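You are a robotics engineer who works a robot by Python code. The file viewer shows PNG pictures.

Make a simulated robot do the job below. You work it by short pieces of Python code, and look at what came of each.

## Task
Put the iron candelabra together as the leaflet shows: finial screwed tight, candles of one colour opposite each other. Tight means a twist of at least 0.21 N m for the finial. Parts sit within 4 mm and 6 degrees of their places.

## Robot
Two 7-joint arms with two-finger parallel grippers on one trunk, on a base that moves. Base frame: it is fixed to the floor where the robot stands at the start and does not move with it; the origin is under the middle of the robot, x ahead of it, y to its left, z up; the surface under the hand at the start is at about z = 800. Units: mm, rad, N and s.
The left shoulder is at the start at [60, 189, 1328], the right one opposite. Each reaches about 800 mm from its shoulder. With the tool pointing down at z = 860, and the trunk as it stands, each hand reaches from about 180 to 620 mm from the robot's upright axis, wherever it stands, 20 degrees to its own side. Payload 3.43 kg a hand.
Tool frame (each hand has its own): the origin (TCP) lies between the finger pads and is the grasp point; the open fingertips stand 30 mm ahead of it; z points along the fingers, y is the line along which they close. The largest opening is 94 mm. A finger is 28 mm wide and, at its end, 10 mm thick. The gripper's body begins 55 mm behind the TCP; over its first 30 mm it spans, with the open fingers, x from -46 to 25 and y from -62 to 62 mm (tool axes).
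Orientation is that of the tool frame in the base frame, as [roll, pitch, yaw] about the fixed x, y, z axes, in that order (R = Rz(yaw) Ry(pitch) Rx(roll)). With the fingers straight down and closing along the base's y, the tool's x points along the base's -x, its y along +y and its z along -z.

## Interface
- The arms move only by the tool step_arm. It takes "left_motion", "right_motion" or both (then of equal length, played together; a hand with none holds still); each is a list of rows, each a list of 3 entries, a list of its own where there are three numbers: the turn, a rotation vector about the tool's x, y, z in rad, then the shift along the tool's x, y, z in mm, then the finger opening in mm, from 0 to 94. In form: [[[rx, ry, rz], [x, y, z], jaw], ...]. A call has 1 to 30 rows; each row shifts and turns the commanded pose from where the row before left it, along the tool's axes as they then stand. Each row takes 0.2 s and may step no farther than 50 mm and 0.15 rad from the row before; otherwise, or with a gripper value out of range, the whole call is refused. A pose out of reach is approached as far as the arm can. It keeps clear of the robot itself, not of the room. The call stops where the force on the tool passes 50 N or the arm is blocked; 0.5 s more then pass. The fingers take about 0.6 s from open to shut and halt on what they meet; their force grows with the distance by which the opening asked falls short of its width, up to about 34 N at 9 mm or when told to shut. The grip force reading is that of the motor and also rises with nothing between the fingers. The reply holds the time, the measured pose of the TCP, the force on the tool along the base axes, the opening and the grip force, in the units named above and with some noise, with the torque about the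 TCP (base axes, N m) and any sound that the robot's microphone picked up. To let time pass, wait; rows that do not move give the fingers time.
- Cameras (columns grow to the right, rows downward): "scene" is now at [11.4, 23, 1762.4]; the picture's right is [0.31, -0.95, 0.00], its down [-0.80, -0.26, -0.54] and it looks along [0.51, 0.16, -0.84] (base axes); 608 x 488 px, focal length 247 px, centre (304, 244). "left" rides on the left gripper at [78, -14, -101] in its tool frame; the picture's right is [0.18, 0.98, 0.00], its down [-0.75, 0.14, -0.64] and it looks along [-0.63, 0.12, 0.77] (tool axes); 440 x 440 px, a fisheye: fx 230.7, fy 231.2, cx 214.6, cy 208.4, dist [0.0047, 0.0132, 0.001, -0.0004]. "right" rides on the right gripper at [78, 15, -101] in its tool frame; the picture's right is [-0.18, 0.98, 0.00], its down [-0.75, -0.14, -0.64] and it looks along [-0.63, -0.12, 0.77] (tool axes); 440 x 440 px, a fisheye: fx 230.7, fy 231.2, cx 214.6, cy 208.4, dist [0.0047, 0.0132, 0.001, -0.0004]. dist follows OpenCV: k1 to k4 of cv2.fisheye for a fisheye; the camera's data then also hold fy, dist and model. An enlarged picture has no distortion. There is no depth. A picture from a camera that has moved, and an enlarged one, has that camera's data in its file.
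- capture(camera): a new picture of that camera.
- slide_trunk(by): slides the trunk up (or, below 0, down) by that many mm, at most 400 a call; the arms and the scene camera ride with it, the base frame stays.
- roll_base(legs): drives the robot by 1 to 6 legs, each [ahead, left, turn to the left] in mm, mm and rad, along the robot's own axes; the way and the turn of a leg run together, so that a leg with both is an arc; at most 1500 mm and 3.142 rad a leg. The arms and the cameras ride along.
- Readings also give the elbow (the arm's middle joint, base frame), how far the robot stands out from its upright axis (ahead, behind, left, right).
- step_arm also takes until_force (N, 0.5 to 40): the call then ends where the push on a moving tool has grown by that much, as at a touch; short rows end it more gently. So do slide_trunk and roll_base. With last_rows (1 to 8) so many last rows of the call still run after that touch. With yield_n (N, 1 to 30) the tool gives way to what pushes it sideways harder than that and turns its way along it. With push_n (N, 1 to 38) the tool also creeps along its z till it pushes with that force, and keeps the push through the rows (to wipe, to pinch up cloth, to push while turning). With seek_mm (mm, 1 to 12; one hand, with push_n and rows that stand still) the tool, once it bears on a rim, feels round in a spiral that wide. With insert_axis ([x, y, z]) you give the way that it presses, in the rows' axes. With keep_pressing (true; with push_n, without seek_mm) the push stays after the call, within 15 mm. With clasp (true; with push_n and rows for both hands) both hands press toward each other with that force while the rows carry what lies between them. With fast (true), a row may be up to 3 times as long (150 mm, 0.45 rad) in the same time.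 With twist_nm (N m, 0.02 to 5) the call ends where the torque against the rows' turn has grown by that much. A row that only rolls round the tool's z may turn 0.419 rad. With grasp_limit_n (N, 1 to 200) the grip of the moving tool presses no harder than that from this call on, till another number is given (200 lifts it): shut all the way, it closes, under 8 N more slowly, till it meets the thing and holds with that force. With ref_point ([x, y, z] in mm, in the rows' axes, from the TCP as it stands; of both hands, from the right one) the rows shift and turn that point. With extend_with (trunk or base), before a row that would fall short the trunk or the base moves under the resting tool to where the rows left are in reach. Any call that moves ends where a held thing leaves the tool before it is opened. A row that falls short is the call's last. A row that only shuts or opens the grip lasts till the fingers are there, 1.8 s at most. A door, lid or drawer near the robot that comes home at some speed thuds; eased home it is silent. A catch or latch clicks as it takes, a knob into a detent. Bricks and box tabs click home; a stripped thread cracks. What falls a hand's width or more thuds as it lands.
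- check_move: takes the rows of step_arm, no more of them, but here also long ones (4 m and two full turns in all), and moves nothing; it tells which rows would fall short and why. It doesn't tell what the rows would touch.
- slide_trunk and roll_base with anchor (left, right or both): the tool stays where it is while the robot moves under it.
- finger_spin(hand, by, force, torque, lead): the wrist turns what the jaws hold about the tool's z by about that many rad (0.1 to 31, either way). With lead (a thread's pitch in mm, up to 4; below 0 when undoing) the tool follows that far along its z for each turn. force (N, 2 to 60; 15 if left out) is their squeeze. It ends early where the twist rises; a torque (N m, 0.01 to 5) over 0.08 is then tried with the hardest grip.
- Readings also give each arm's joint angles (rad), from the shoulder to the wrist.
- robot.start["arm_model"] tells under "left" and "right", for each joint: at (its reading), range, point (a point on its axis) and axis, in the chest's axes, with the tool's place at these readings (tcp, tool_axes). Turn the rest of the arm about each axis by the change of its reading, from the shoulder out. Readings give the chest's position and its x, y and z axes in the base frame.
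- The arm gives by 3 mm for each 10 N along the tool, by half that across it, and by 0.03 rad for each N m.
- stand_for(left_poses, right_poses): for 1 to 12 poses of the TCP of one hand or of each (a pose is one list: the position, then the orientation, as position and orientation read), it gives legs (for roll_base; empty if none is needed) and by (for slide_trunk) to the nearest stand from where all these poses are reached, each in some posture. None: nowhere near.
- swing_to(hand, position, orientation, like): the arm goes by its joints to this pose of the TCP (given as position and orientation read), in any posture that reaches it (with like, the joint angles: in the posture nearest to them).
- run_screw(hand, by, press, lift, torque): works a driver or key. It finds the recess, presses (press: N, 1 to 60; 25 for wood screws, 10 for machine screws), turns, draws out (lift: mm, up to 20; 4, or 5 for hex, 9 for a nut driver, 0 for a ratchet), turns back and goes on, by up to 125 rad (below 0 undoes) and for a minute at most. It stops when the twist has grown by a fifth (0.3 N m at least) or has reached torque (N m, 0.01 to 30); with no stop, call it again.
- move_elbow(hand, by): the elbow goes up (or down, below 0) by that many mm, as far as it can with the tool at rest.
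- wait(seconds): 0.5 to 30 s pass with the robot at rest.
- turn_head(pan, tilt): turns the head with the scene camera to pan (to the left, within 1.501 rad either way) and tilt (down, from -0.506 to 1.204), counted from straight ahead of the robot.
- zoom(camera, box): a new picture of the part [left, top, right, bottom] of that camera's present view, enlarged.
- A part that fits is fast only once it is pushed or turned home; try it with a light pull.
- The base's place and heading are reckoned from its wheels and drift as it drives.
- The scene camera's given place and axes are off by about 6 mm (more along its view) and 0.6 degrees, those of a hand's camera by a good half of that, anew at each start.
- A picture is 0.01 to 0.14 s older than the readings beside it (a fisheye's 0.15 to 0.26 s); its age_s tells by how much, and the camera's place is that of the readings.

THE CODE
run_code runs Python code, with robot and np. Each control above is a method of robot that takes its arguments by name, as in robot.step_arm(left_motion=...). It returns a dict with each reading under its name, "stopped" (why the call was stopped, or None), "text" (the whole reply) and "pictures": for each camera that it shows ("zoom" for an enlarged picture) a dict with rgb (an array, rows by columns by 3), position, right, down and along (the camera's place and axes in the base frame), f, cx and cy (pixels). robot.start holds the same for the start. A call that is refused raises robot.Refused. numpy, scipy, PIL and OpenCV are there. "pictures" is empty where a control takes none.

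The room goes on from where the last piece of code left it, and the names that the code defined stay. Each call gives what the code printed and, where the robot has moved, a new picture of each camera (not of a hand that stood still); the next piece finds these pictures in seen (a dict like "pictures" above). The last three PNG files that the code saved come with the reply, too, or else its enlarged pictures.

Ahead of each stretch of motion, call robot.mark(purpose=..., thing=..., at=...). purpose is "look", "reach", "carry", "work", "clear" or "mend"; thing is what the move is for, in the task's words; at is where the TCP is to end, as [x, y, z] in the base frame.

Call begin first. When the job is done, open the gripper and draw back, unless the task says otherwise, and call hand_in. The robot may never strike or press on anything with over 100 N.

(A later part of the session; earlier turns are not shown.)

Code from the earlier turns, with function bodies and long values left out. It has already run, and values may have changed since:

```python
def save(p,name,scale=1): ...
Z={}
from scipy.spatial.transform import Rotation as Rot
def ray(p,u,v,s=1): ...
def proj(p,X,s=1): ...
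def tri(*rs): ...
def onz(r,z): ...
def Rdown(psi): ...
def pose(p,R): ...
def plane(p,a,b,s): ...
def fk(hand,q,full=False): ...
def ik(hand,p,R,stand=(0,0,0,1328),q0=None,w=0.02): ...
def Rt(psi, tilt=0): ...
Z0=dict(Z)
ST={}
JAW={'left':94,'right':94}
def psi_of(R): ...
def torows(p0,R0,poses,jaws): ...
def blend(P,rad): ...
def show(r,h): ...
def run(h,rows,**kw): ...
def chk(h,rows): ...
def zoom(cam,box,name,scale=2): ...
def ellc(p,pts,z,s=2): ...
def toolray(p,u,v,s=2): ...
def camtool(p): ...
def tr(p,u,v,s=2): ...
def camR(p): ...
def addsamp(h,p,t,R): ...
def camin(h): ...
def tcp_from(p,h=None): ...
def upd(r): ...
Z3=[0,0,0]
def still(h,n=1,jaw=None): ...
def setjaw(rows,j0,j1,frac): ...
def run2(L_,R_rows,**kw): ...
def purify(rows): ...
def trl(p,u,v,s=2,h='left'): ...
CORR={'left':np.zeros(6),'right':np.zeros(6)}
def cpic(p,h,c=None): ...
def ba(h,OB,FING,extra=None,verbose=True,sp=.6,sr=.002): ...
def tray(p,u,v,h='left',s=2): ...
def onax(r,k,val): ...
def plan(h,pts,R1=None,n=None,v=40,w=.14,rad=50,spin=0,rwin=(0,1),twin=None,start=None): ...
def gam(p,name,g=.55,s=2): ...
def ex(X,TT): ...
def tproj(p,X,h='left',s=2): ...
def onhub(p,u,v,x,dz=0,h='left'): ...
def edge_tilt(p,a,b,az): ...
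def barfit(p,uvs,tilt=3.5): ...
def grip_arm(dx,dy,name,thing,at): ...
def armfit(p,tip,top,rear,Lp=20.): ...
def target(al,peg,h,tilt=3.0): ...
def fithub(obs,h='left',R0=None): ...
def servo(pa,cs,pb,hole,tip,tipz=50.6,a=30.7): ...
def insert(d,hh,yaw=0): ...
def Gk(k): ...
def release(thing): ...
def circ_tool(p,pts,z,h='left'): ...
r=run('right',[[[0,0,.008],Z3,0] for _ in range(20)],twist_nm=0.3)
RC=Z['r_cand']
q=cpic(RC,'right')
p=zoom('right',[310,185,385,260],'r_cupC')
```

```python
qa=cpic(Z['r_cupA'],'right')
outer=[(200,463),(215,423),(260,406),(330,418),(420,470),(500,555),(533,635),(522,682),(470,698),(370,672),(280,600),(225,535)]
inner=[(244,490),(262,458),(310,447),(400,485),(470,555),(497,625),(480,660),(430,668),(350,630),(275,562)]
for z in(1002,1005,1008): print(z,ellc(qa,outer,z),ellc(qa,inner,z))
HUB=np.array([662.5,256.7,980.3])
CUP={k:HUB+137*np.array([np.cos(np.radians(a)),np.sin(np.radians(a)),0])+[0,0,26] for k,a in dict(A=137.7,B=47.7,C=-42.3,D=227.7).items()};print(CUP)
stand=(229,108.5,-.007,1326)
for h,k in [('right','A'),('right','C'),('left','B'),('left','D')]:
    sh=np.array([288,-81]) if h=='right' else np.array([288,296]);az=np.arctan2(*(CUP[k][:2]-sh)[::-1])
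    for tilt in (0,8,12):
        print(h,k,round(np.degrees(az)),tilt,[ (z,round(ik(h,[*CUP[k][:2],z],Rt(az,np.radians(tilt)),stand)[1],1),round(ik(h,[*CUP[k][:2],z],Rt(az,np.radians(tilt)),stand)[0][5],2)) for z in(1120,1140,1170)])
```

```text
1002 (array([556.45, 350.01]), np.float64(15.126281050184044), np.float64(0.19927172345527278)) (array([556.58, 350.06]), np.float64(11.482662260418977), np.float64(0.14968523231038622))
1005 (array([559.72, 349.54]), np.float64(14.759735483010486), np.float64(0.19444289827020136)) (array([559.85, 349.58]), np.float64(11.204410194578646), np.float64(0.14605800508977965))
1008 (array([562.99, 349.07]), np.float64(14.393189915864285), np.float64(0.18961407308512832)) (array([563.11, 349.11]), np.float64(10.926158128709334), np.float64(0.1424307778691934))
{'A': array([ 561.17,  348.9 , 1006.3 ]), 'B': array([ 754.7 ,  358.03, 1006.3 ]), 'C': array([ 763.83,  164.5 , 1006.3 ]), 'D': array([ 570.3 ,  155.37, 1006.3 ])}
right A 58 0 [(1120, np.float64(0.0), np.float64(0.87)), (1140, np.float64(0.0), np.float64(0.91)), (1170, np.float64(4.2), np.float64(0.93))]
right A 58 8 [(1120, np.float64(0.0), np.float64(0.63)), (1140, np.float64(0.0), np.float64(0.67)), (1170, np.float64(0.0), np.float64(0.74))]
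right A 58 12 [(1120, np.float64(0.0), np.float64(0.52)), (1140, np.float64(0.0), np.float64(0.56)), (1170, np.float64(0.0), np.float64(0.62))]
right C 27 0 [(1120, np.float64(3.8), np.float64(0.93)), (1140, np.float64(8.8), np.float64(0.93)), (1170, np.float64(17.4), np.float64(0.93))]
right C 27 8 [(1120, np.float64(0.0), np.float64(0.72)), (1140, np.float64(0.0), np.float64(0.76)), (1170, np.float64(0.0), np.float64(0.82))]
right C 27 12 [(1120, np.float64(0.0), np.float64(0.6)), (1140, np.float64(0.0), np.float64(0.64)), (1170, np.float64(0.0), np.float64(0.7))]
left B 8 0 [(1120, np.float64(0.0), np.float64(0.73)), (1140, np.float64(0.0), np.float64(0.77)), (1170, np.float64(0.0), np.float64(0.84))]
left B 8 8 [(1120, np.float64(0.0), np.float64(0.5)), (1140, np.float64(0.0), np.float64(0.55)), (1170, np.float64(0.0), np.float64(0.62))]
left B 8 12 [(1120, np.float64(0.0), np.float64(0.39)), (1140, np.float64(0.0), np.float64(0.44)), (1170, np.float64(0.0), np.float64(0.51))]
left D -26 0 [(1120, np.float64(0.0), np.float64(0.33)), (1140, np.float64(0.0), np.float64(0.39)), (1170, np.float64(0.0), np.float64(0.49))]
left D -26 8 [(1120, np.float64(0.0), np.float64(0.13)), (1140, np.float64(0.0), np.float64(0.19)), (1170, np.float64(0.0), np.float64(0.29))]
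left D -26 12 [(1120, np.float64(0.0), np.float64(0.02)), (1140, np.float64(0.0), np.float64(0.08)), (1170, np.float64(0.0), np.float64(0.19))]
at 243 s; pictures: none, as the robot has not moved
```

```python
robot.mark(purpose='clear',thing='finial',at=[662,257,1110])
r=run('right',[[Z3,Z3,44],[Z3,[0,0,-3],44]])
t,R=ST['right']
CAND=dict(w1=np.array([567.8,-91.5,956]),w2=np.array([572.5,-151.3,956]),r1=np.array([577.2,-211.1,956]),r2=np.array([581.9,-270.9,956]))
Rc=Rt(np.radians(78),np.radians(8))
tg=CAND['r1']+[0,0,45]
rows,ps=plan('right',[t+[-5,-5,95],tg+[5,0,135],tg],Rc,n=26,spin=0,rad=[35,70],rwin=(.15,.8),twin=(.45,.8))
rows+=still('right',2)
c_=chk('right',rows+[[Z3,[0,0,75],44]]);print(len(rows),c_,max(np.linalg.norm(x[0]) for x in rows),max(np.linalg.norm(x[1]) for x in rows));print([np.round(x[0]).tolist()+[round(np.degrees(psi_of(x[1])))] for x in ps])
```

```text
right t 244.0 p [ 661.67  257.31 1032.93] psi -99.09 zax [-0.0034, -0.005, -1.0] F [-0.2, 0.6, 0.4] T [0.06, 0.02, 0.01] w 43.6 0.1 stopped None q [-0.738, 0.977, 0.382, 1.03, -0.003, 0.756, 2.464]
    right joints allow a turn about the tool's z of: [0.524, -5.411]
28 every row is in reach 0.203971586568191 31.778453672628125
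[[662.0, 257.0, 1036.0, -99], [661.0, 257.0, 1045.0, -99], [660.0, 256.0, 1060.0, -99], [659.0, 255.0, 1082.0, -99], [657.0, 251.0, 1109.0, -95], [653.0, 228.0, 1127.0, -84], [648.0, 196.0, 1129.0, -73], [643.0, 165.0, 1129.0, -61], [638.0, 134.0, 1130.0, -50], [633.0, 102.0, 1131.0, -38], [628.0, 71.0, 1131.0, -26], [622.0, 40.0, 1132.0, -15], [617.0, 8.0, 1132.0, -3], [612.0, -23.0, 1133.0, 9], [607.0, -55.0, 1133.0, 20], [602.0, -86.0, 1134.0, 32], [597.0, -117.0, 1134.0, 44], [592.0, -149.0, 1135.0, 55], [587.0, -179.0, 1128.0, 67], [583.0, -202.0, 1107.0, 76], [580.0, -211.0, 1077.0, 78], [579.0, -211.0, 1050.0, 78], [578.0, -211.0, 1028.0, 78], [578.0, -211.0, 1013.0, 78], [577.0, -211.0, 1004.0, 78], [577.0, -211.0, 1001.0, 78]]
at 244 s; pictures: scene, right
```

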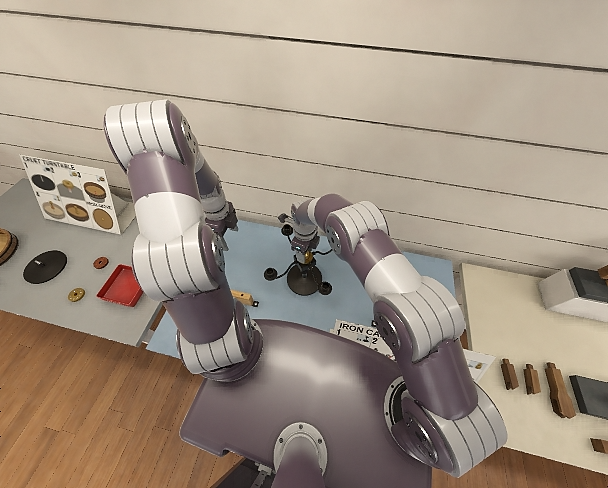

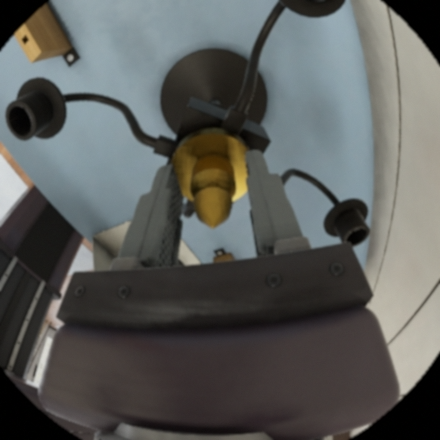

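```python
robot.mark(purpose='reach',thing='first red candle',at=[577,-211,925])
r=run('right',rows,fast=True)
p=zoom('right',[150,60,280,190],'r_c1');
p=zoom('scene',[250,210,360,310],'s_c1',1.6);gam(p,'s_c1.png',.7)
p=zoom('scene',[365,280,475,375],'s_c1b',1.6)
```

```text
right t 249.7 p [ 576.48 -213.41 1000.61] psi 77.92 zax [0.0305, 0.1353, -0.9903] F [-0.4, 0.1, -0.3] T [0.02, -0.01, 0.01] w 43.6 0.1 stopped None q [0.503, 0.44, 0.97, 1.496, 0.464, 0.304, -2.318]
    right joints allow a turn about the tool's z of: [5.934, -0.873]
at 250 s; pictures: scene, right, r_c1.png, s_c1.png, s_c1b.png
```

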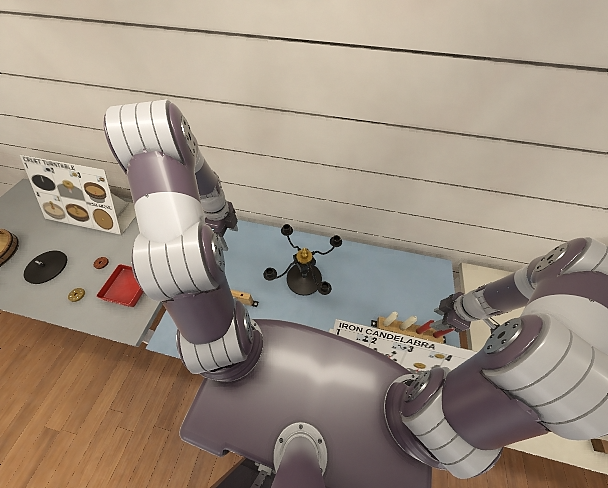

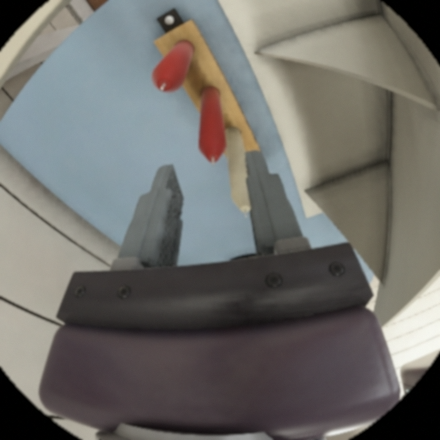

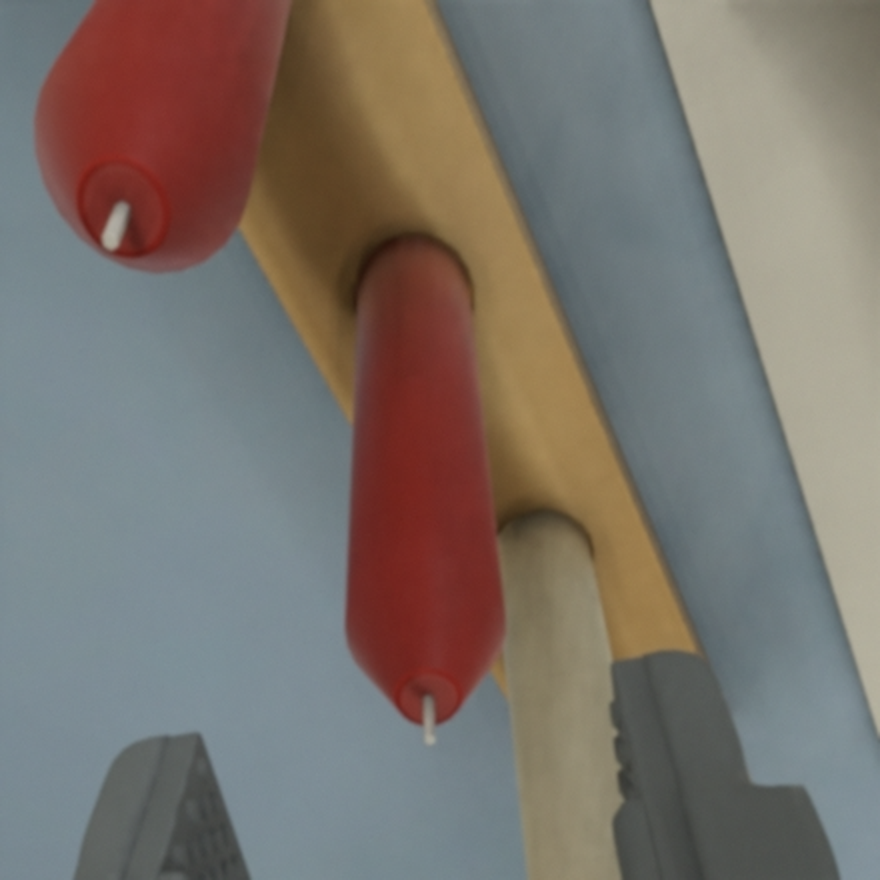

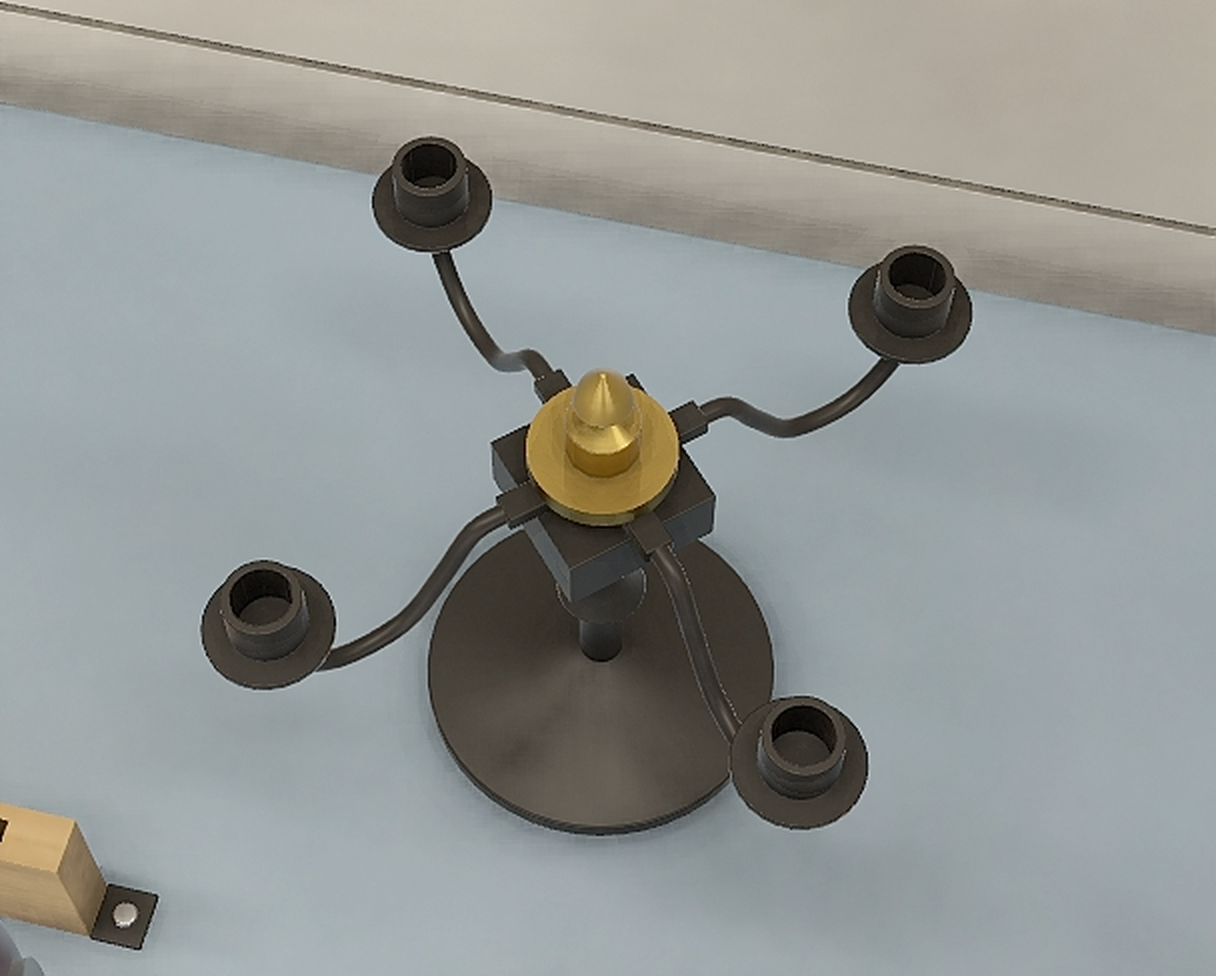

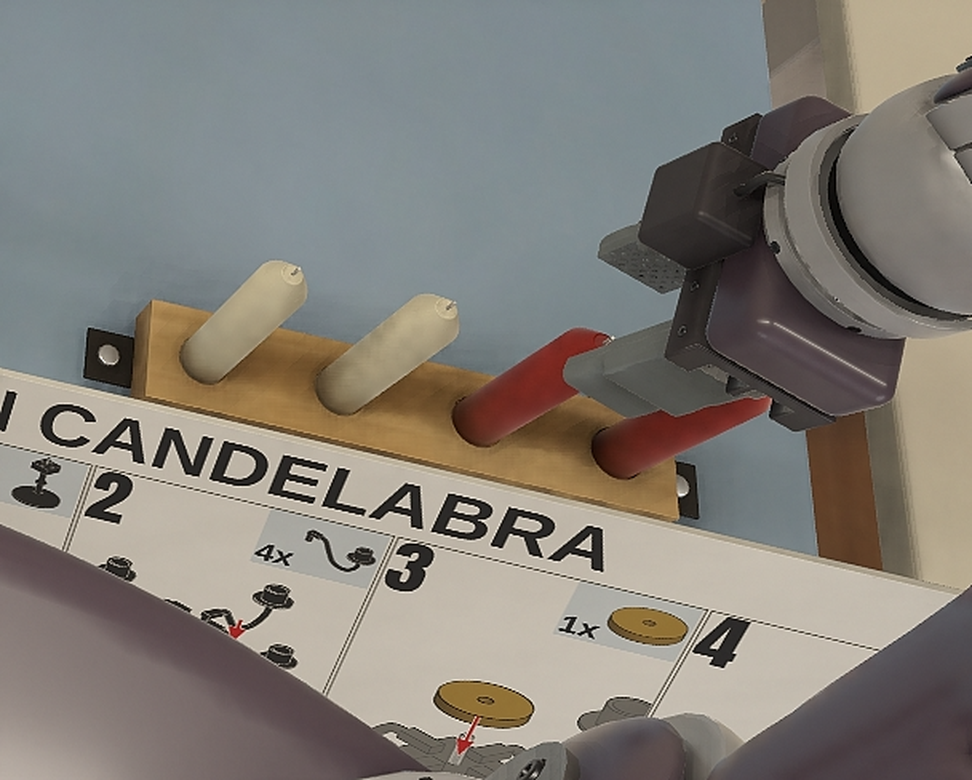

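```python
C1=Z['r_c1']
p=zoom('right',[145,0,225,80],'r_c1b')
p=zoom('right',[220,180,270,230],'r_c1c')
q1=cpic(C1,'right')
print('r1',tri(ray(q,340,635,2),ray(q1,428,697,2)),'r2',tri(ray(q,154,689,2),ray(q1,123,207,2)))
for z in (954,956): print(z,onz(ray(q1,428,697,2),z),onz(ray(q1,123,207,2),z))
for z in (830,838): print(z,ellc(q1,[(355,300),(368,257),(412,233),(455,252),(474,297)],z))
print('dia',[np.linalg.norm(onz(ray(q1,346,620,2),z)-onz(ray(q1,505,618,2),z)) for z in (936,940)])
SC=Z['s_c1'];zc=1005.3
Pc={k:onz(ray(SC,*uv,2),zc) for k,uv in dict(A=(262,596),B=(428,166),C=(917,275),D=(803,732)).items()}
cen=np.mean(list(Pc.values()),0);print(cen)
for k,v in Pc.items(): print(k,v-cen+[662.5,256.7,zc],np.linalg.norm(v-cen),np.degrees(np.arctan2(*(v-cen)[[1,0]])))
```

```text
r1 (array([ 576.45, -211.72,  955.57]), array([0.76, 0.76])) r2 (array([ 580.68, -271.37,  956.8 ]), array([0.72, 0.72]))
954 [ 576.07 -210.84  954.  ] [ 580.76 -270.86  954.  ]
956 [ 575.56 -212.16  956.  ] [ 580.17 -271.26  956.  ]
830 (array([ 575.82, -211.82]), np.float64(11.078360886718109), np.float64(0.07433339959890403))
838 (array([ 574.77, -214.49]), np.float64(10.730267827687463), np.float64(0.07199777064436967))
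dia [np.float64(20.954598682345175), np.float64(20.390570989072184)]
[ 661.36  261.19 1005.3 ]
A [ 562.95  349.41 1005.3 ] 136.02929398653578 137.03736314616444
B [ 755.11  356.61 1005.3 ] 136.22580451498175 47.17155814552492
C [ 761.98  163.48 1005.3 ] 136.3331117443967 -43.14013976951228
D [ 569.96  157.31 1005.3 ] 135.80307109239402 -132.95592997362252
at 250 s; pictures: r_c1b.png, r_c1c.png
```

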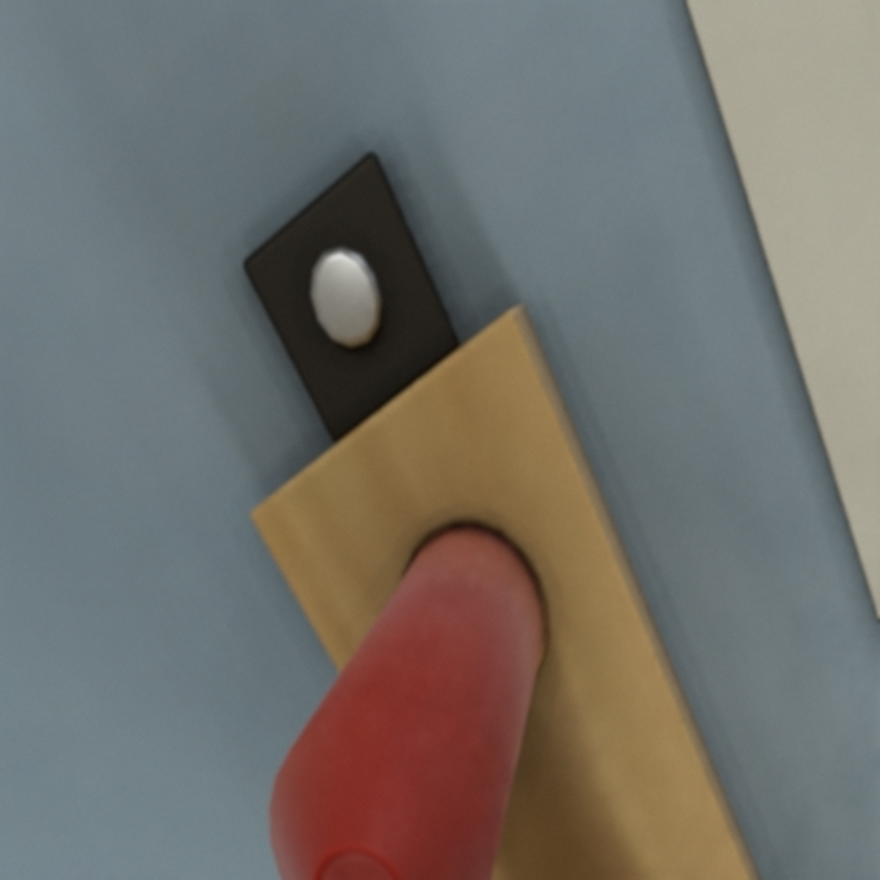

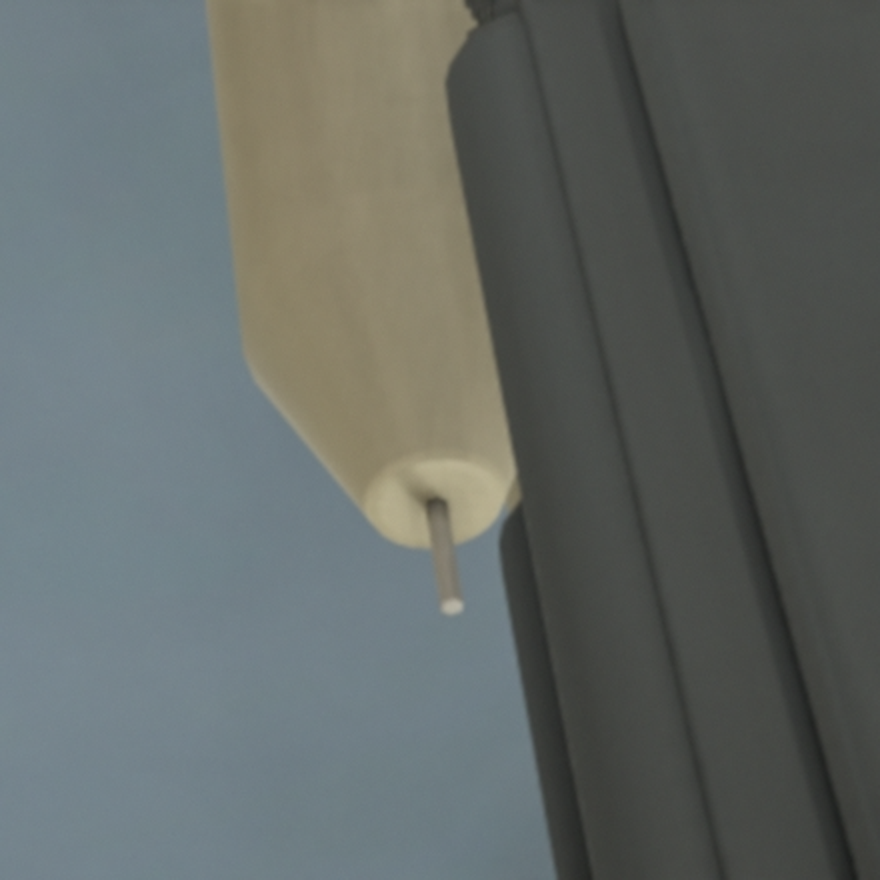

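```python
g=np.array([575.9,-211.6,922.])
rows,ps=plan('right',[g+[0,0,45],g],Rc,v=22,rad=15)
rows+=[[Z3,Z3,0],[Z3,Z3,0]]
r=run('right',rows,grasp_limit_n=20)
GC=ST['right']
p=zoom('right',[140,75,290,225],'r_c1g')
```

```text
right t 252.4 p [ 577.01 -212.    920.38] psi 77.97 zax [0.0306, 0.1382, -0.9899] F [0.2, -0.7, -0.1] T [0.02, 0.01, 0.03] w 20.5 19.0 stopped None q [0.503, 0.661, 1.101, 1.218, 0.602, 0.243, -2.461]
    right joints allow a turn about the tool's z of: [6.283, -0.698]
at 252 s; pictures: scene, right, r_c1g.png
```

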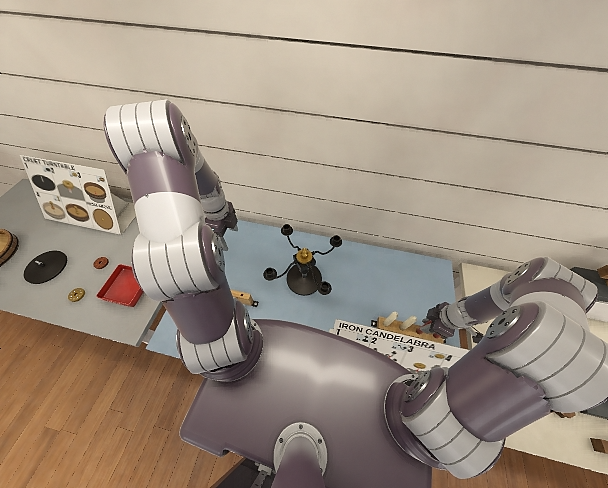

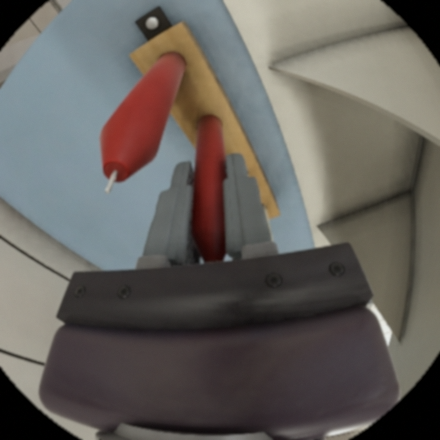

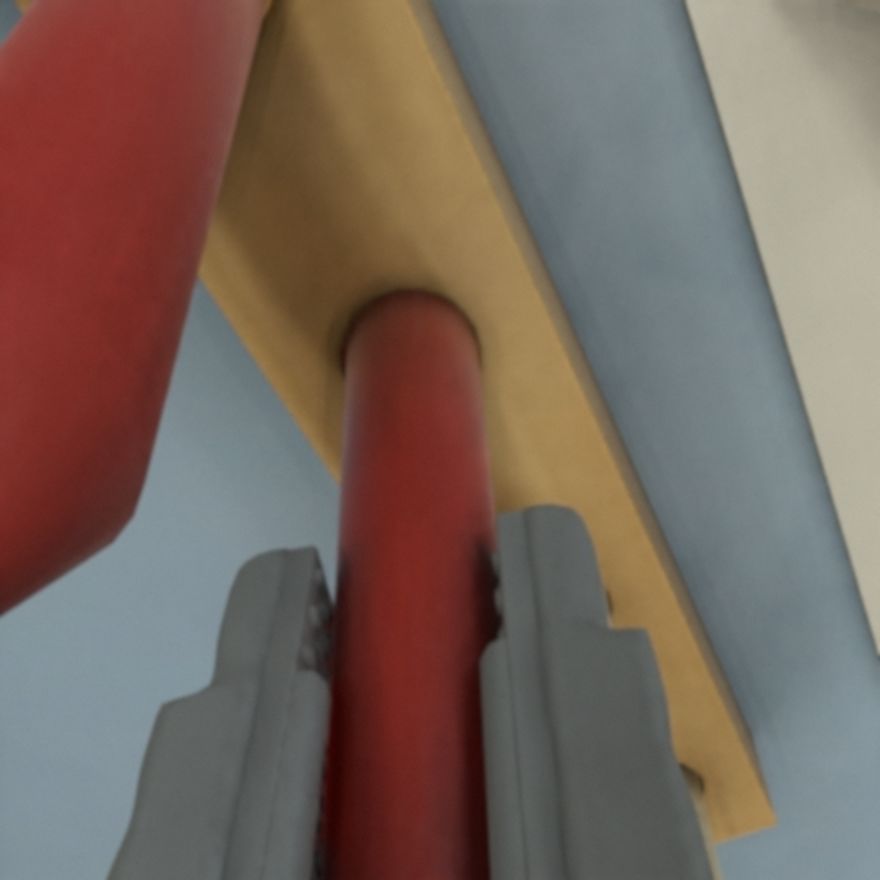

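```python
robot.mark(purpose='carry',thing='first red candle',at=[561,349,1100])
up=ST['right'][1].inv().apply([0,0,1.])
r=run('right',[[Z3,[float(a) for a in up*k],0] for k in (3,6,10,12,10,4,0)],until_force=12)
p=zoom('right',[180,85,240,145],'r_c1h')
p=zoom('scene',[400,305,450,345],'s_c1h',1.6)
```

```text
right t 255.2 p [ 577.28 -210.24  965.61] psi 77.83 zax [0.0305, 0.1374, -0.99] F [-0.7, -0.3, -0.2] T [-0.02, 0.01, 0.0] w 20.2 18.8 stopped None q [0.497, 0.517, 1.052, 1.374, 0.529, 0.274, -2.379]
    right joints allow a turn about the tool's z of: [6.283, -0.698]
at 255 s; pictures: scene, right, r_c1h.png, s_c1h.png
```

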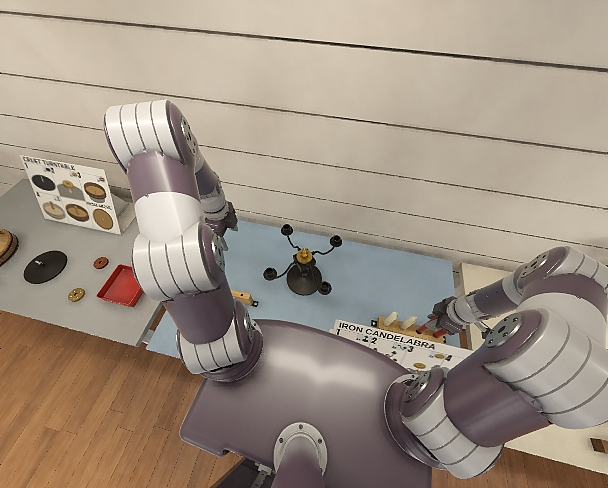

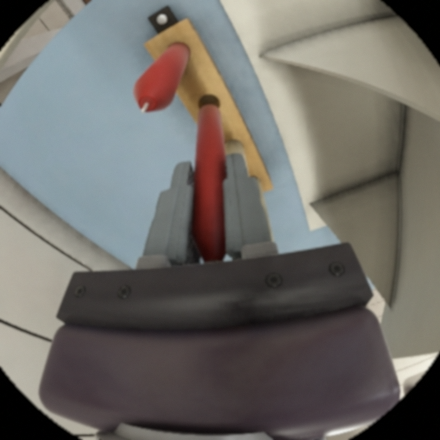

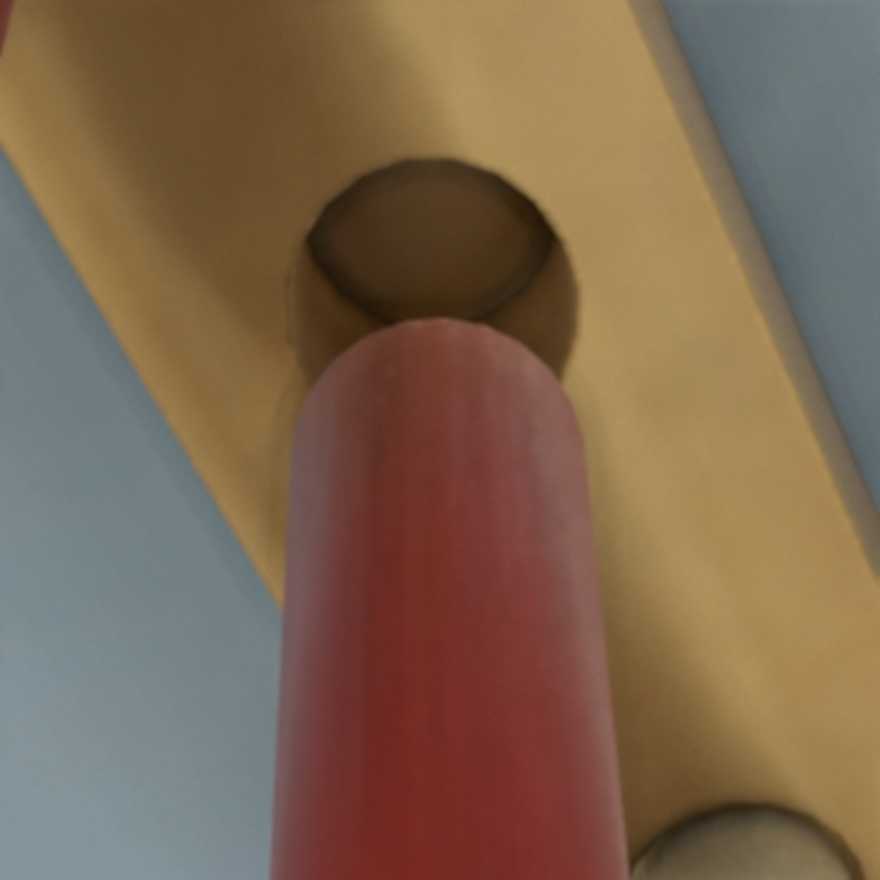

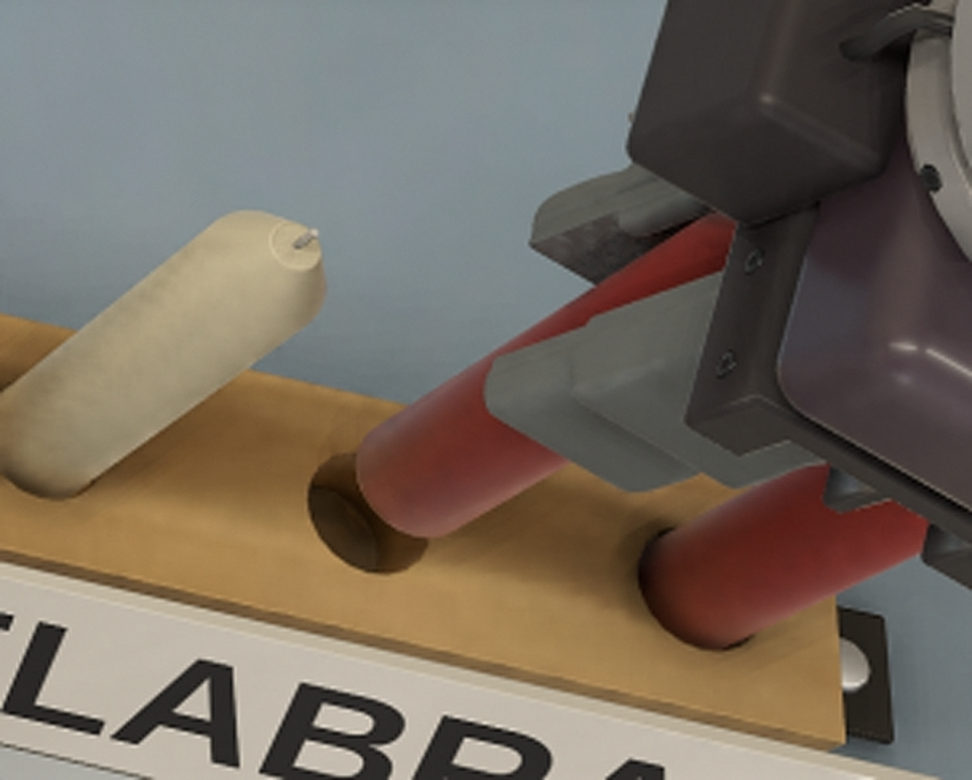

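```python
qh=cpic(Z['r_c1h'],'right')
foot=[(294,440),(305,397),(335,360),(385,327),(440,317),(490,326),(540,358),(572,400),(584,450)]
hole=[(286,305),(305,238),(350,182),(405,160),(460,162),(520,190),(565,245),(579,300),(570,360)]
for z in (828,830,832): print('hole',z,ellc(qh,hole,z))
for z in (846,850,854,858): print('foot',z,ellc(qh,foot,z))
for z in (802,805,808): print('floor',z,ellc(qh,[(308,238),(335,285),(380,317),(490,315),(535,280),(555,240)],z))
print(ST['right'][0]-GC[0])
```

```text
hole 828 (array([ 577.77, -210.61]), np.float64(11.173729199062445), np.float64(0.06912681899567265))
hole 830 (array([ 577.46, -211.37]), np.float64(11.072797469237583), np.float64(0.06850239994159743))
hole 832 (array([ 577.15, -212.12]), np.float64(10.971865739398334), np.float64(0.067877980887553))
foot 846 (array([ 578.95, -207.24]), np.float64(10.728445339578341), np.float64(0.05904785403645115))
foot 850 (array([ 578.25, -208.95]), np.float64(10.517475188898384), np.float64(0.057886704002955994))
foot 854 (array([ 577.54, -210.65]), np.float64(10.30650503815937), np.float64(0.0567255539695122))
foot 858 (array([ 576.84, -212.36]), np.float64(10.095534887455253), np.float64(0.05556440393606374))
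floor 802 (array([ 577.99, -209.79]), np.float64(11.009066014248377), np.float64(0.06024448307731506))
floor 805 (array([ 577.56, -210.81]), np.float64(10.87557512462484), np.float64(0.05951398608203668))
floor 808 (array([ 577.14, -211.83]), np.float64(10.742084234954755), np.float64(0.05878348908696207))
[ 0.26  1.76 45.23]
at 255 s; pictures: none, as the robot has not moved
```

```python
t,R=ST['right'];FOOT=R.inv().apply(np.array([578.2,-209.1,850.3])-t);AX=GC[1].inv().apply([0,0,-1.]);print(FOOT,AX)
CUP=dict(A=np.array([561.5,349.3,1005.5]),B=np.array([755.2,357.3,1005.5]),C=np.array([762.8,163.8,1005.5]),D=np.array([570,156.2,1005.5]))
def upright(R,ax):
    a=R.apply(ax);v=np.cross(a,[0,0,-1.]);return Rot.from_rotvec(v)*R
RA=upright(Rt(np.radians(76),np.radians(8)),AX)
TA=CUP['A']+[0,0,7]-RA.apply(FOOT)
rows,ps=plan('right',[t+[0,0,185],TA+[0,0,22],TA],RA,v=40,rad=[48,22])
rows+=still('right',2)
c_=chk('right',rows);print(len(rows),c_);print([np.round(x[0]).tolist() for x in ps])
if c_.startswith('every'):
    r=run('right',rows)
    p=zoom('right',[178,72,242,136],'r_A1');gam(p,'r_A1.png',.7)
    p=zoom('scene',[248,245,293,285],'s_A1',1.6);gam(p,'s_A1.png',.7)
```

```text
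[ 14.94  -0.57 114.34] [0.14 0.   0.99]
26 every row is in reach
[[577.0, -210.0, 970.0], [577.0, -210.0, 982.0], [577.0, -210.0, 1002.0], [577.0, -210.0, 1030.0], [577.0, -210.0, 1066.0], [577.0, -210.0, 1104.0], [577.0, -197.0, 1139.0], [576.0, -162.0, 1151.0], [575.0, -123.0, 1150.0], [573.0, -85.0, 1150.0], [572.0, -46.0, 1150.0], [571.0, -8.0, 1150.0], [570.0, 31.0, 1150.0], [569.0, 69.0, 1150.0], [568.0, 108.0, 1150.0], [567.0, 146.0, 1150.0], [565.0, 185.0, 1150.0], [564.0, 223.0, 1150.0], [563.0, 262.0, 1150.0], [562.0, 298.0, 1150.0], [561.0, 326.0, 1150.0], [561.0, 344.0, 1143.0], [560.0, 348.0, 1132.0], [560.0, 348.0, 1128.0]]
right t 261.2 p [ 555.41  347.13 1128.99] psi 76.64 zax [0.0358, 0.1332, -0.9904] F [0.1, -0.3, -0.6] T [0.01, 0.01, -0.02] w 20.2 18.5 stopped None q [-0.995, 0.667, 0.433, 1.216, 0.07, 0.693, -0.401]
    right joints allow a turn about the tool's z of: [3.316, -2.618]
at 261 s; pictures: scene, right, r_A1.png, s_A1.png
```

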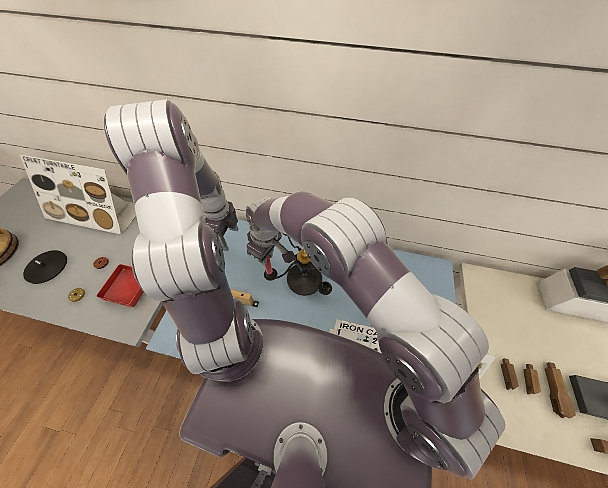

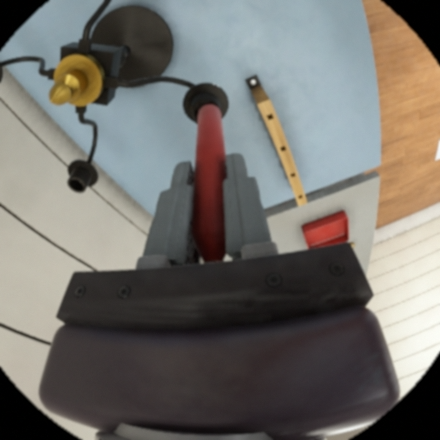

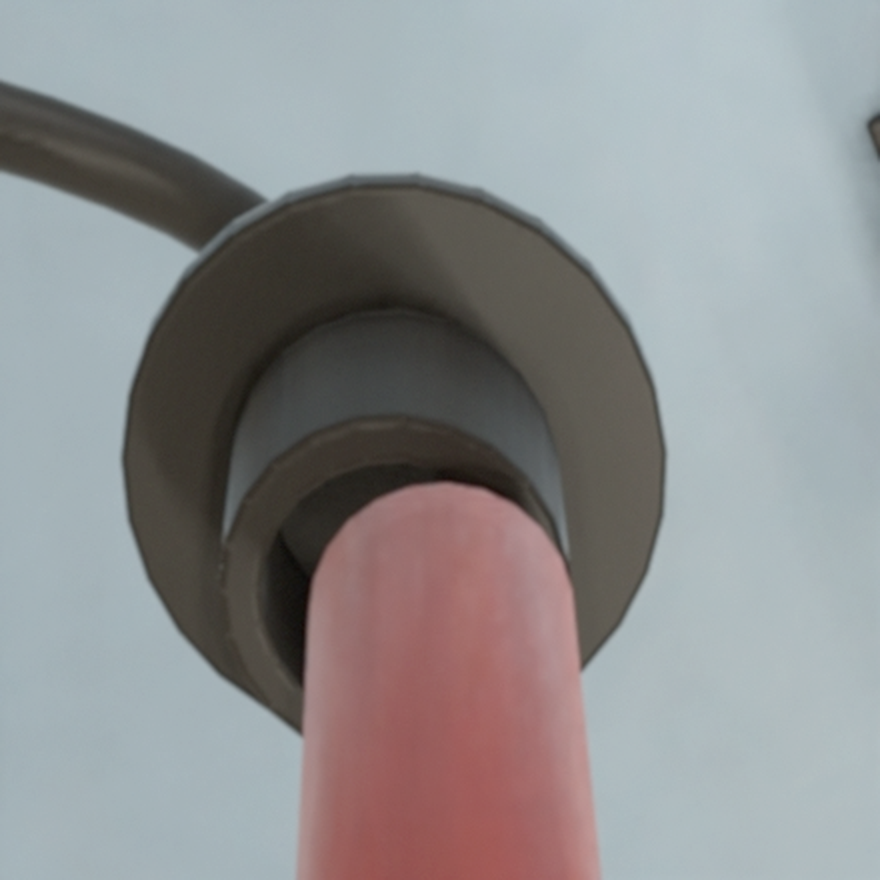

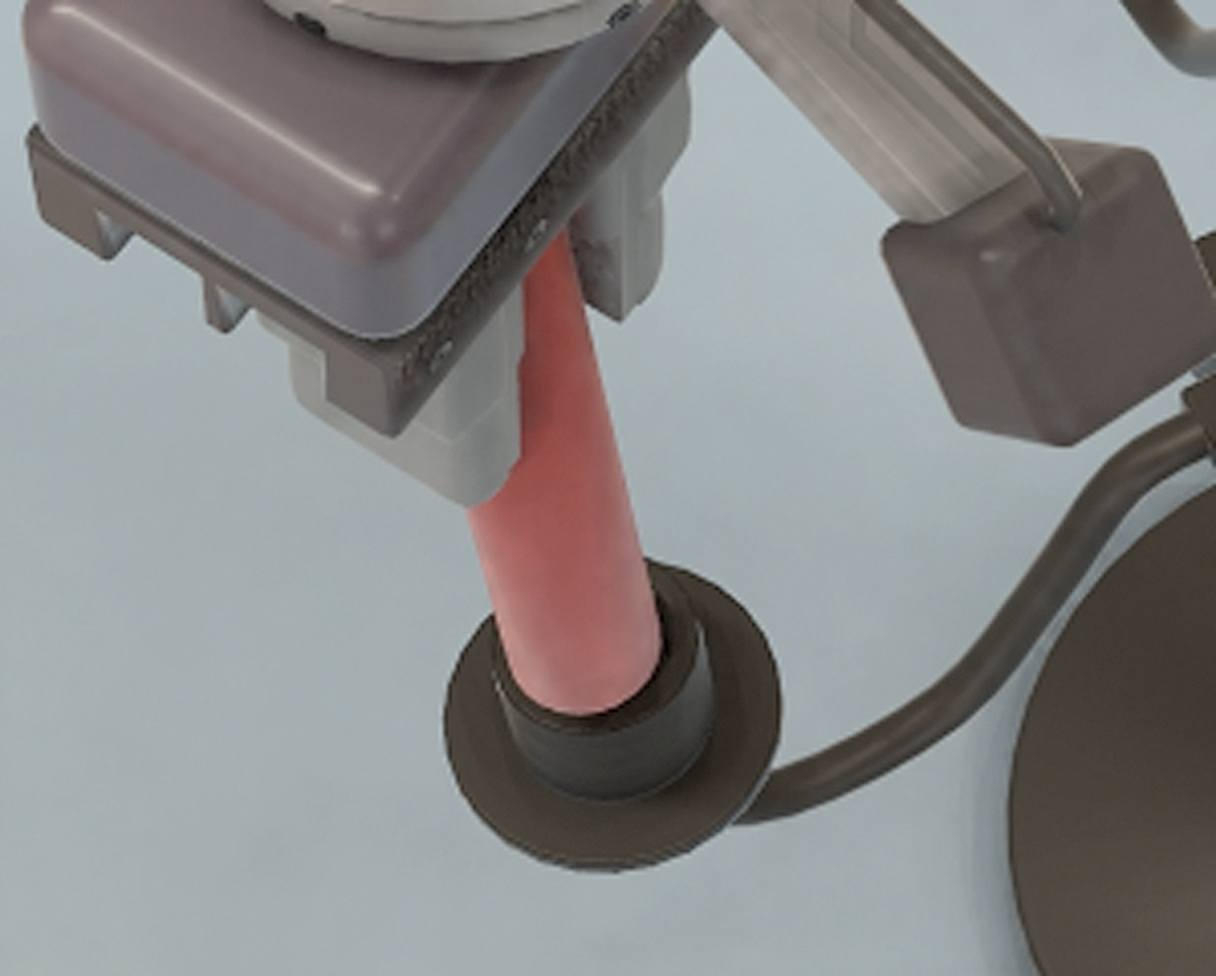

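```python
def cupservo(p,h,rim,footpts,FOOT,zc=1005.5):
    q=cpic(p,h);t,R=ST[h];fw=t+R.apply(FOOT)
    c,rr,sd=ellc(q,rim,zc);f_,rf,sf=ellc(q,footpts,fw[2])
    print('rim',c,round(rr,2),round(sd,2),'foot',f_,round(rf,2),round(sf,2),'pred',fw)
    for dz in(-3,3): print(dz,ellc(q,rim,zc+dz)[:2])
    d=np.r_[c-f_,0];print('shift',d,'height',fw[2]-zc);return d,fw[2]-zc
rim=[(222,600),(228,535),(248,492),(280,456),(320,429),(362,417),(405,416),(450,427),(495,450),(535,487),(570,560),(232,642),(262,700)]
ft=[(308,610),(318,563),(345,522),(385,494),(440,481),(490,489),(535,518),(565,560),(577,610)]
d,hh=cupservo(Z['r_A1'],'right',rim,ft,FOOT)
q=cpic(Z['r_A1'],'right')
pan=[(124,460),(152,335),(205,255),(270,208),(350,185),(415,184),(490,198),(545,228),(625,325),(665,455),(648,570),(585,668),(147,575),(225,678)]
for z in (983,986,989): print(z,ellc(q,pan,z))
```

```text
rim [560.79 348.39] 14.5 0.1 foot [556.49 348.13] 10.78 0.02 pred [ 556.65  347.82 1013.68]
-3 (array([561.39, 349.6 ]), np.float64(14.705036934109614))
3 (array([560.19, 347.17]), np.float64(14.285895312342232))
shift [4.3  0.26 0.  ] height 8.180571537396872
983 (array([560.93, 348.25]), np.float64(24.10880584414172), np.float64(0.1529917495254817))
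986 (array([560.39, 347.16]), np.float64(23.794346128314846), np.float64(0.15099622380795405))
989 (array([559.85, 346.06]), np.float64(23.479886412490725), np.float64(0.1490006980904555))
at 261 s; pictures: none, as the robot has not moved
```

```python
def wmove(h,dw,n=1):
    v=ST[h][1].inv().apply(np.array(dw,float))/n;return [[Z3,[float(a) for a in v],JAW[h]] for _ in range(n)]
r=run('right',wmove('right',[4.3,0.4,-5.5])+still('right',2))
p=zoom('right',[178,72,242,136],'r_A2');gam(p,'r_A2.png',.7)
```

```text
right t 261.9 p [ 561.23  348.97 1123.45] psi 76.61 zax [0.0355, 0.135, -0.9902] F [-0.5, 0.3, -0.5] T [-0.03, 0.03, -0.02] w 20.2 18.6 stopped None q [-0.988, 0.686, 0.431, 1.201, 0.07, 0.691, -0.407]
    right joints allow a turn about the tool's z of: [3.316, -2.443]
at 262 s; pictures: scene, right, r_A2.png
```

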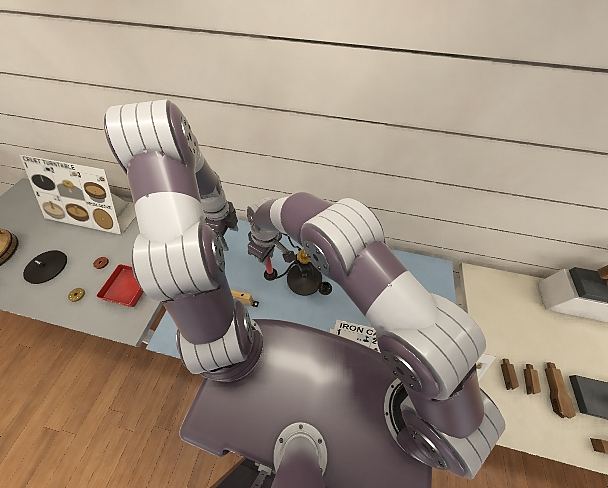

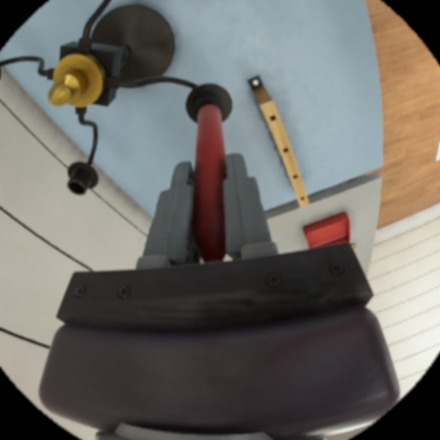

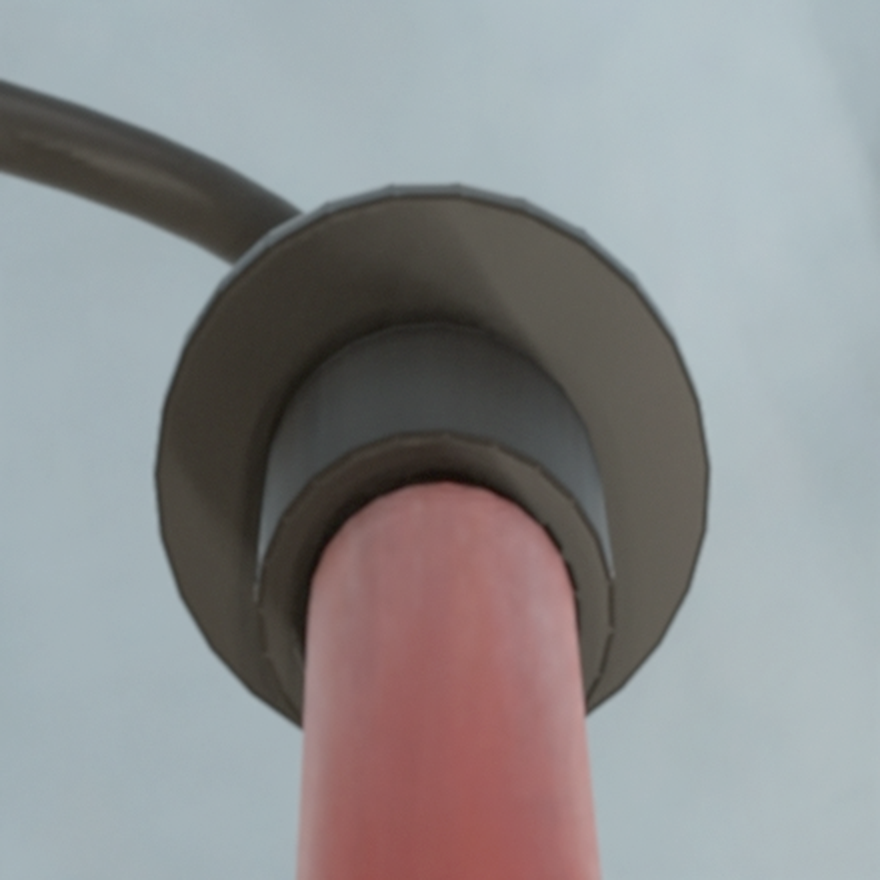

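```python
rim=[(258,605),(268,552),(285,516),(317,477),(357,448),(400,435),(445,433),(492,442),(535,464),(578,508),(610,578),(613,630),(268,660)]
d,hh=cupservo(Z['r_A2'],'right',rim,ft,FOOT)
def candle_in(h,d,hh,F=8):
    rows=wmove(h,[d[0],d[1],-max(hh-2,0.3)])
    for k in (1.5,1.5,1.5,2,3,3,3,2,1.5,1.5,1.5,1.5,1.5,1.5): rows+=wmove(h,[0,0,-k])
    return run(h,rows,until_force=F)
if np.linalg.norm(d)<2.5:
    r=candle_in('right',d,hh)
    p=zoom('right',[178,76,242,140],'r_A3');gam(p,'r_A3.png',.7)
```

```text
rim [563.18 350.88] 14.35 0.08 foot [562.27 350.17] 10.77 0.02 pred [ 562.43  349.88 1008.14]
-3 (array([563.74, 352.14]), np.float64(14.563591522722794))
3 (array([562.61, 349.62]), np.float64(14.136936871842659))
shift [0.91 0.71 0.  ] height 2.64035943931583
right t 265.3 p [ 562.83  348.47 1098.69] psi 76.61 zax [0.0336, 0.1325, -0.9906] F [-0.5, -0.9, 7.1] T [-0.1, 0.11, -0.01] w 20.2 18.5 stopped None q [-0.988, 0.74, 0.442, 1.175, 0.075, 0.653, -0.414]
    right joints allow a turn about the tool's z of: [3.316, -2.443]
at 265 s; pictures: scene, right, r_A3.png
```

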